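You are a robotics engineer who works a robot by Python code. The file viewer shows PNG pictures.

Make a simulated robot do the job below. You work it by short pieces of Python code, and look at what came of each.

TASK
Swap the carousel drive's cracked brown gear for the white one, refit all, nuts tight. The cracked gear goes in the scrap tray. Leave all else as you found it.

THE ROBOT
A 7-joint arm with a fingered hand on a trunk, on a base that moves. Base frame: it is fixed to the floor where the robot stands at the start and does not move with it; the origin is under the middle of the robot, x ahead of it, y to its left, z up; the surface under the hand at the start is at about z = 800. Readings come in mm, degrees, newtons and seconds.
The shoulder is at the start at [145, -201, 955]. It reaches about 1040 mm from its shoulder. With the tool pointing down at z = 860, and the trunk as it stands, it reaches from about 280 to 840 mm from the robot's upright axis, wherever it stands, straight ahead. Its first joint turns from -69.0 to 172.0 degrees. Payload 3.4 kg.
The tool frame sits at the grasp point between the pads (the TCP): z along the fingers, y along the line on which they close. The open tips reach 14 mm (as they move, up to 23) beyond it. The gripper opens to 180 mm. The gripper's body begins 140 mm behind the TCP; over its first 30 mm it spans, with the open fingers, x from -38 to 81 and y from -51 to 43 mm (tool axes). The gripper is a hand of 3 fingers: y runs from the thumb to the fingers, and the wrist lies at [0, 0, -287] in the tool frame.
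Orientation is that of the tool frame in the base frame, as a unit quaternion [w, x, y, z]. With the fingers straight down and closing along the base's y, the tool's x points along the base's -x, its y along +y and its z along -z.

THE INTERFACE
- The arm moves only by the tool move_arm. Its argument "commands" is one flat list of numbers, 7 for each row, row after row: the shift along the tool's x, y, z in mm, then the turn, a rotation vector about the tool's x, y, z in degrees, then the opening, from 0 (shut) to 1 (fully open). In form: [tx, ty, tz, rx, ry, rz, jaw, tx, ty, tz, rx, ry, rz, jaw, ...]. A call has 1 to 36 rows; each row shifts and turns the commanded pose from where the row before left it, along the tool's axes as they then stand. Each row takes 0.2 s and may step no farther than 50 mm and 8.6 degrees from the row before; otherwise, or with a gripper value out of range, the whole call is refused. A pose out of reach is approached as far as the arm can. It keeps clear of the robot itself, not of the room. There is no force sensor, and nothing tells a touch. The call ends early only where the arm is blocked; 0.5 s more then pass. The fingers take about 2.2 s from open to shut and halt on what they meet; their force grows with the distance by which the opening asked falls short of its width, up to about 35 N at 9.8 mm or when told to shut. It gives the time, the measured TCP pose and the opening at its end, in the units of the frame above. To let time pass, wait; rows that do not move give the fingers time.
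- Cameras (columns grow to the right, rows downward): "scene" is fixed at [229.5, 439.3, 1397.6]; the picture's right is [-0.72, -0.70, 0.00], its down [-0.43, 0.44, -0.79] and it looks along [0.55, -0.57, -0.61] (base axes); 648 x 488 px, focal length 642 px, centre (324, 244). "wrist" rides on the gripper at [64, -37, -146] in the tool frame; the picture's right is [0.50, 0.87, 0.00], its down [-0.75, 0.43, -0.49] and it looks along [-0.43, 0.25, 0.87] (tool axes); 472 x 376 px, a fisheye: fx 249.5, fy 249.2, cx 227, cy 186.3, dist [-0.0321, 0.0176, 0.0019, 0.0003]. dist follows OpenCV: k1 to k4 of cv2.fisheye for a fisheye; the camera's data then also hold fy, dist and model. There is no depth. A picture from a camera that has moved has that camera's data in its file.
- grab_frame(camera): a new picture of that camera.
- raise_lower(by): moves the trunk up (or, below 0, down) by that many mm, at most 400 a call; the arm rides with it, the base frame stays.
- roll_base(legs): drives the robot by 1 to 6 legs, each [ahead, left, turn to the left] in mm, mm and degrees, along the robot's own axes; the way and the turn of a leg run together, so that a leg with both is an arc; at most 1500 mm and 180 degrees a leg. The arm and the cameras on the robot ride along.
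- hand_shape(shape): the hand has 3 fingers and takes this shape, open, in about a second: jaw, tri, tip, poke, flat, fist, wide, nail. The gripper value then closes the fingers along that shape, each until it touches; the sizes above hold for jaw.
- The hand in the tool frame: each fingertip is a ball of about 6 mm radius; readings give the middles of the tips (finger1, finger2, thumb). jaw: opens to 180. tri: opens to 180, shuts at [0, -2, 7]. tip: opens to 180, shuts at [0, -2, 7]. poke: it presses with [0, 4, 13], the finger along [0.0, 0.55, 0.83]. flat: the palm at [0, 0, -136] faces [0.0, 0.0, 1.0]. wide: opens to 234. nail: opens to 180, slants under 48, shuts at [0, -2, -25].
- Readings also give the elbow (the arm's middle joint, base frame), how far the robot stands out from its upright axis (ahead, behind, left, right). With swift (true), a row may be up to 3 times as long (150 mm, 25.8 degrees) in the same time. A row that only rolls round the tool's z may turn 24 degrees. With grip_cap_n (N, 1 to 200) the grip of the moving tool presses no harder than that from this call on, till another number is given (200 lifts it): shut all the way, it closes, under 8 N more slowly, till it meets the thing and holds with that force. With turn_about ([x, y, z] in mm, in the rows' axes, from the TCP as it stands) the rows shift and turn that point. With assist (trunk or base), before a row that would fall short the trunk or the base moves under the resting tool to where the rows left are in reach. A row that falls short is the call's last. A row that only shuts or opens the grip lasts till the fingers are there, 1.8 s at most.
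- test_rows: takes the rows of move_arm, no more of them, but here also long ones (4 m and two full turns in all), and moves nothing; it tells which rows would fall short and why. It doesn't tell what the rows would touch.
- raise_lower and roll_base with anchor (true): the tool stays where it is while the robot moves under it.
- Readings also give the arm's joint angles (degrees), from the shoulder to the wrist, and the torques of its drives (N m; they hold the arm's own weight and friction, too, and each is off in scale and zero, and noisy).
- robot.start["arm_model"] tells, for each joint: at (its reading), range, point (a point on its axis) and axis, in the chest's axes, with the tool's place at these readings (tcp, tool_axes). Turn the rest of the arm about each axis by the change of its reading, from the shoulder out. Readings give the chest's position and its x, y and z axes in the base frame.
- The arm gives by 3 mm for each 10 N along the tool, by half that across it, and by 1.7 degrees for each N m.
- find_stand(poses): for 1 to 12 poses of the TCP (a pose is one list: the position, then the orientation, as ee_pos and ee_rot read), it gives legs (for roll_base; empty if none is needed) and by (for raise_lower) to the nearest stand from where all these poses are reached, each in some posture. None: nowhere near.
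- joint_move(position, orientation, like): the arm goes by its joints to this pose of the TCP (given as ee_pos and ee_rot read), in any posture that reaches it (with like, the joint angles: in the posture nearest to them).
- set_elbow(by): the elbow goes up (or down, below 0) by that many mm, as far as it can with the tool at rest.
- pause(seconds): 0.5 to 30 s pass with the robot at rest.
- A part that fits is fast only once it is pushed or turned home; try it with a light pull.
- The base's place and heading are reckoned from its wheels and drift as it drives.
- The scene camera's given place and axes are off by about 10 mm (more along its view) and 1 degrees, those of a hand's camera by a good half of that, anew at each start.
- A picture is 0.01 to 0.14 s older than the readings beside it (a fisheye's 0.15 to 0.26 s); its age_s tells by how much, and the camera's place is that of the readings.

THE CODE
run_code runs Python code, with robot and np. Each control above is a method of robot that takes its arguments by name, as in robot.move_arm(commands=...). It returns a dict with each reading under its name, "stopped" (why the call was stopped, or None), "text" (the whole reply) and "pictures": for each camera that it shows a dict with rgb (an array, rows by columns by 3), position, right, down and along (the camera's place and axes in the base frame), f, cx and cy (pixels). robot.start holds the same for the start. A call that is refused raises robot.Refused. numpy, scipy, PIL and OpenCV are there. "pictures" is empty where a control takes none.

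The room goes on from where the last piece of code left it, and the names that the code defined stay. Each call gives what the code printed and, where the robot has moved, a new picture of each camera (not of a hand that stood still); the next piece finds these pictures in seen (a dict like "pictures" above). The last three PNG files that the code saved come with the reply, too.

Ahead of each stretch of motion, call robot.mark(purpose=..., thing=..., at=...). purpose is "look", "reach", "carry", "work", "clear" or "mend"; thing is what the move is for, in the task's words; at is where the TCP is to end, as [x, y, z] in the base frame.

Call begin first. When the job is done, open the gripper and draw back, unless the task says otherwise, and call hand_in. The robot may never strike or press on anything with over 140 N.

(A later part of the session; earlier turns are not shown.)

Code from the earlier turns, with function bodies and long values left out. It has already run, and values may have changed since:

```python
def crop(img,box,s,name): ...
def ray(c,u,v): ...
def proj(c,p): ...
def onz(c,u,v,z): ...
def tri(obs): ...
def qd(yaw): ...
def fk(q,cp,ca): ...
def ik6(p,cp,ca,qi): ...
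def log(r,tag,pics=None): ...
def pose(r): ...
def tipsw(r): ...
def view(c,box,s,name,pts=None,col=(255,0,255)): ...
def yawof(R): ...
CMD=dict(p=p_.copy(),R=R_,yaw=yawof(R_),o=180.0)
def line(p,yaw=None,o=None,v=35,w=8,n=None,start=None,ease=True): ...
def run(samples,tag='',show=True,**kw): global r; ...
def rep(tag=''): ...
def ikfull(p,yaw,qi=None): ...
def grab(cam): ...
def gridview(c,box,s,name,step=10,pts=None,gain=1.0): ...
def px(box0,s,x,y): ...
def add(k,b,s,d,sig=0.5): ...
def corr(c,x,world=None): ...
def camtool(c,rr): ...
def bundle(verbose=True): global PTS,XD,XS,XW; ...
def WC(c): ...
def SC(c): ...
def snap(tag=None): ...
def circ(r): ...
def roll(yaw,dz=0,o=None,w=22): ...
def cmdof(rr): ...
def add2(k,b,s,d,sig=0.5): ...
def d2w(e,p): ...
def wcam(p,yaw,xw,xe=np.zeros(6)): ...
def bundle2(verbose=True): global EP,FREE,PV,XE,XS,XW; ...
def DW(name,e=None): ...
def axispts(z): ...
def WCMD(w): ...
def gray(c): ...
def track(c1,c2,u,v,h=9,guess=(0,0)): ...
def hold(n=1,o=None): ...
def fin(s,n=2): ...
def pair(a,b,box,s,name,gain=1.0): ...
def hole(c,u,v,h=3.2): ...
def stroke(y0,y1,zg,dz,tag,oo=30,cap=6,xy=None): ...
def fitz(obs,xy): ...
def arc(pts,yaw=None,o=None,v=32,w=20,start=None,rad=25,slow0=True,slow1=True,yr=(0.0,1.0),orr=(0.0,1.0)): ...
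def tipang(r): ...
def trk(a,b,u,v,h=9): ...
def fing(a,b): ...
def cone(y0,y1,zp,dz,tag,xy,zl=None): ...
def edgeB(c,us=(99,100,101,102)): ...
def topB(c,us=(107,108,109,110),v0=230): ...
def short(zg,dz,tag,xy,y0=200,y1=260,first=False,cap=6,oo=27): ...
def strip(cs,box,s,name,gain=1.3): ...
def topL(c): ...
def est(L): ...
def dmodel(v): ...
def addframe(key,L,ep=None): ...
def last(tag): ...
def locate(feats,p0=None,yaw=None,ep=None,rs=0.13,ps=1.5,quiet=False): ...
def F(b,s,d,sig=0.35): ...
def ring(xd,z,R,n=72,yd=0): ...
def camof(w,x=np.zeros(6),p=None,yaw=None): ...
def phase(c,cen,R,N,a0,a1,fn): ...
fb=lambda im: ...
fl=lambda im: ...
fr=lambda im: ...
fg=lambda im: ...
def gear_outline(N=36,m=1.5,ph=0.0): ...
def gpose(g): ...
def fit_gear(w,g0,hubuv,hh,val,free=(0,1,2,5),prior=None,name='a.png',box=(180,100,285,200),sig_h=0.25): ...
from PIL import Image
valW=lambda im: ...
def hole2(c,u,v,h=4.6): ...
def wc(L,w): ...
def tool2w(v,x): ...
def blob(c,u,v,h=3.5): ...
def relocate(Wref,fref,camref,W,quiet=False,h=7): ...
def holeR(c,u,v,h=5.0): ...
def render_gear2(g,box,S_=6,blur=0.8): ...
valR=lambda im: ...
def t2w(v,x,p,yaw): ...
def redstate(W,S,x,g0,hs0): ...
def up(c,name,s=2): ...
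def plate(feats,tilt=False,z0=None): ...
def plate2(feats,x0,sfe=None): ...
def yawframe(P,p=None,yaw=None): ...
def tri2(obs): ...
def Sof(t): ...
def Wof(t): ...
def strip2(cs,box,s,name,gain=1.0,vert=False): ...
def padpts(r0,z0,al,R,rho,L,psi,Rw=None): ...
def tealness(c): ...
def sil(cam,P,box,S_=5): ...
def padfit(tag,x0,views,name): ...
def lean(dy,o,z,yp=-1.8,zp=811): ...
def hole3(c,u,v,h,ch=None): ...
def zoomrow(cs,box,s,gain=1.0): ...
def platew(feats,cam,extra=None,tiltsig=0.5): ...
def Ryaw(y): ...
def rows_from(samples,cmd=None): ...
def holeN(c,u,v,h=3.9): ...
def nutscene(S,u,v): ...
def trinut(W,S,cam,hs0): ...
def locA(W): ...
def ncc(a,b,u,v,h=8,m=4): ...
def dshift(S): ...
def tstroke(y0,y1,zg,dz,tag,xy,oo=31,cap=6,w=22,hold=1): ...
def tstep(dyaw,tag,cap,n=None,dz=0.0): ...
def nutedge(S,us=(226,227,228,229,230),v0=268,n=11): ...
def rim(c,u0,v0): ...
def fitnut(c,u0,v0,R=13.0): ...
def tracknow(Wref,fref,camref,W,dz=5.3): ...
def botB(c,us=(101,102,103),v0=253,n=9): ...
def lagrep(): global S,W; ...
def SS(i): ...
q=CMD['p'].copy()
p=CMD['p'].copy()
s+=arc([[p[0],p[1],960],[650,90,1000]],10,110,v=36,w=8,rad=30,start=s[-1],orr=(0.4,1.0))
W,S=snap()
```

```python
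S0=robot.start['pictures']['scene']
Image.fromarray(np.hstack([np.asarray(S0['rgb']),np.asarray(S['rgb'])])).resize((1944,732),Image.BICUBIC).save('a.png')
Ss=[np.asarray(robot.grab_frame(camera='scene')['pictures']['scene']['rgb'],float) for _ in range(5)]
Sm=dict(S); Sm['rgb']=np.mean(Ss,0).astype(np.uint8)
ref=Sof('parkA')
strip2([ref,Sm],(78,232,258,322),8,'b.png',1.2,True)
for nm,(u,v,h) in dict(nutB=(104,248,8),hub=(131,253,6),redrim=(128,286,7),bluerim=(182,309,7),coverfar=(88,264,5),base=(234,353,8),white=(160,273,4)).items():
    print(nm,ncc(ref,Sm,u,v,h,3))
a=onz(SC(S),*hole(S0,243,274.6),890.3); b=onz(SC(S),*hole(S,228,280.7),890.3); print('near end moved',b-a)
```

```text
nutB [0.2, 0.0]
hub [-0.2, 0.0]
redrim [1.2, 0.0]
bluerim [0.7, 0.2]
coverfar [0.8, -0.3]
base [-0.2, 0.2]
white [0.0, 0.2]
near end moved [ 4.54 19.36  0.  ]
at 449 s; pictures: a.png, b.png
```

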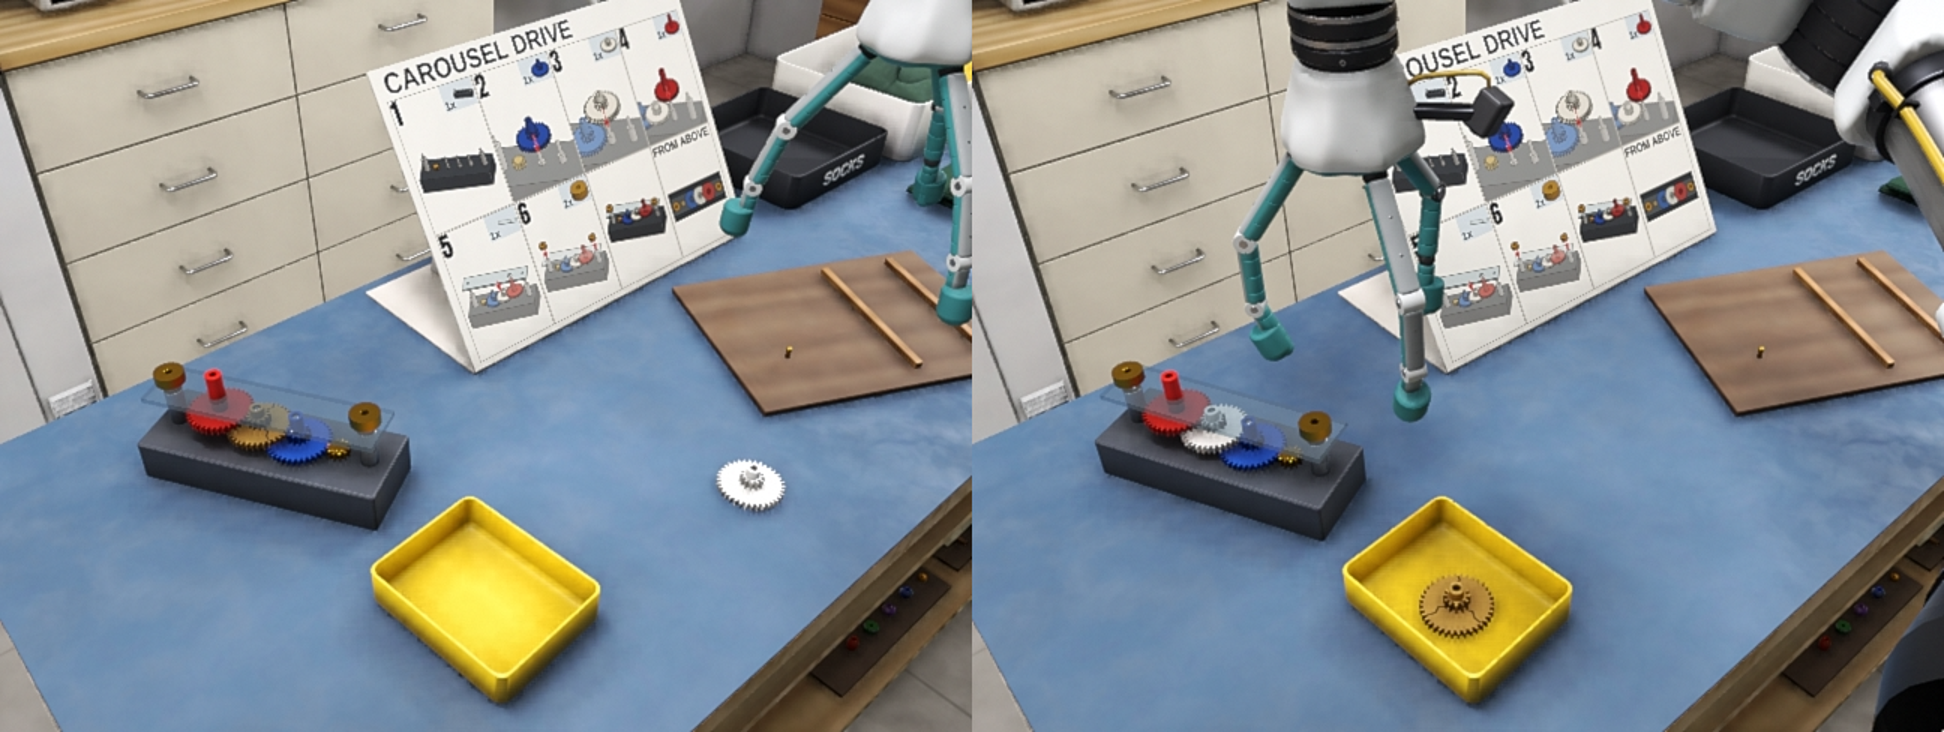

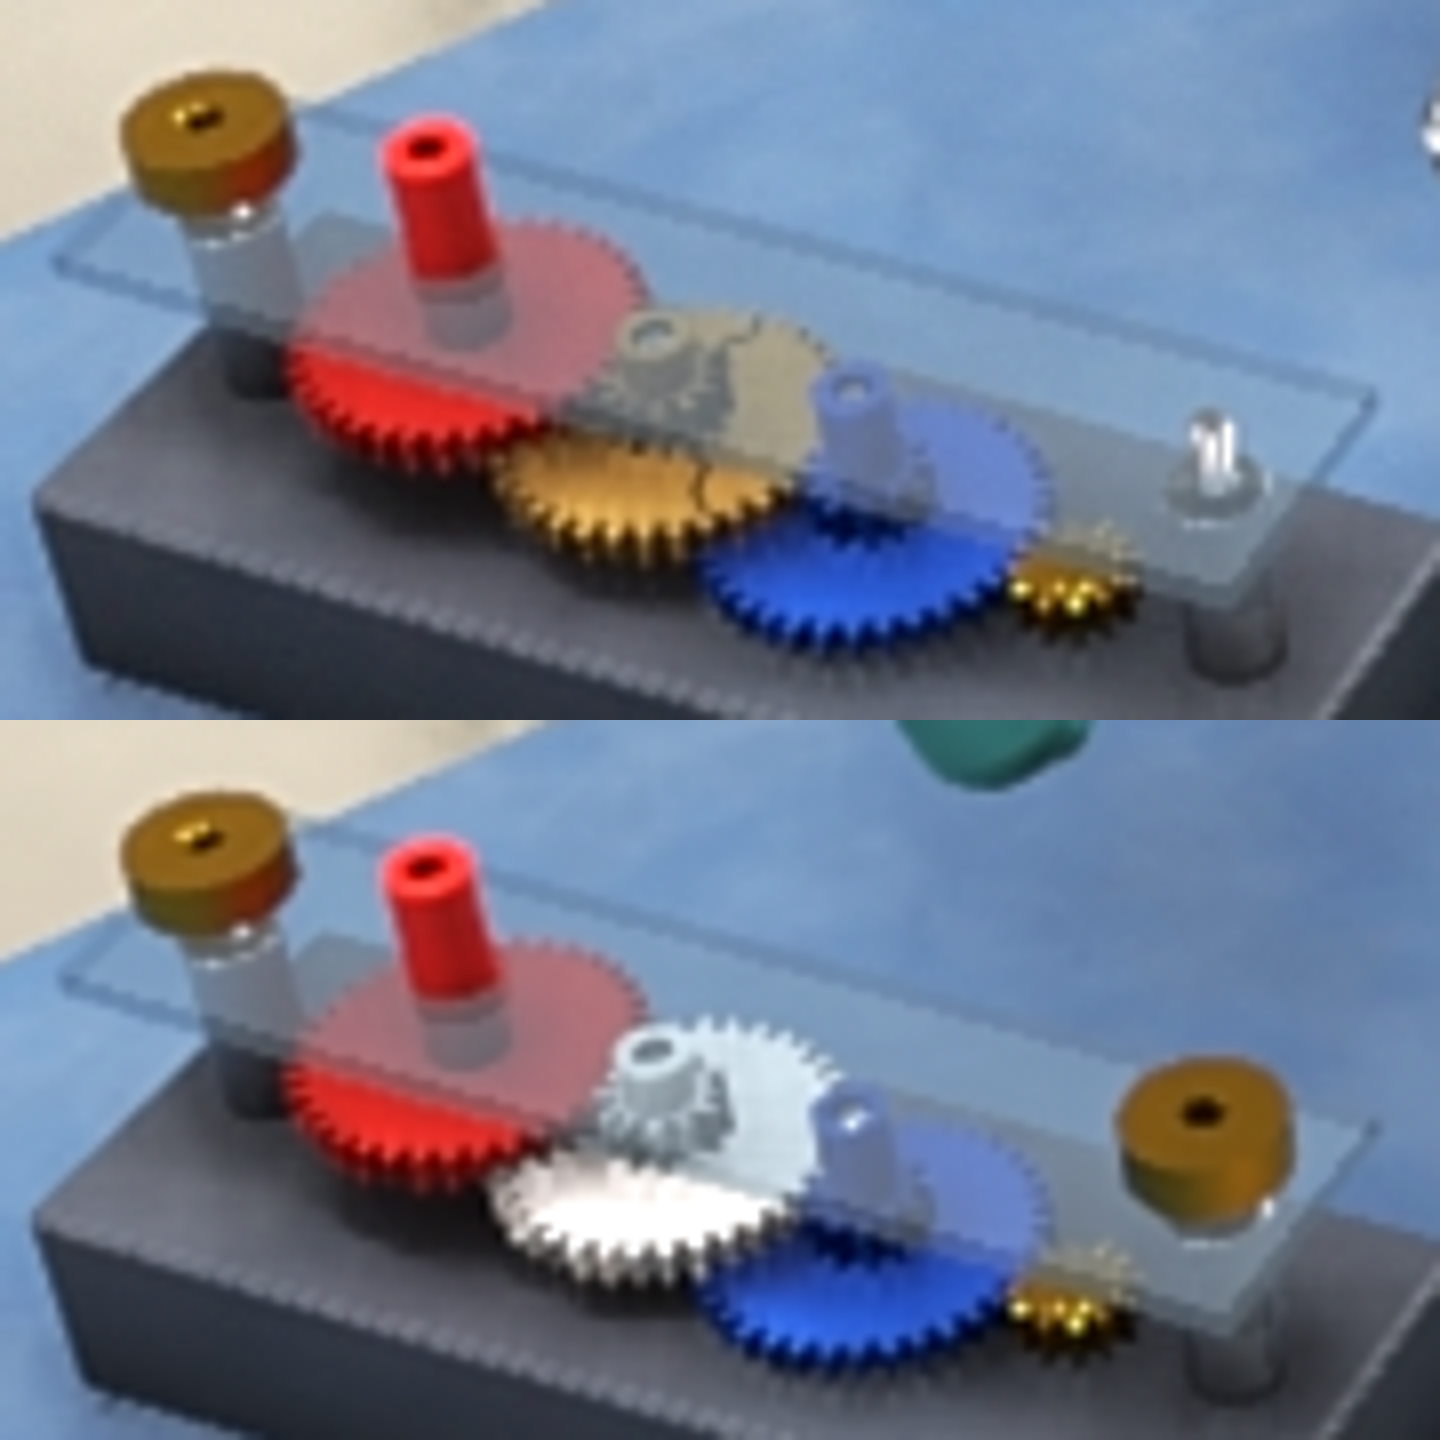

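Request:
hand_in()

```text
Handed in.
```

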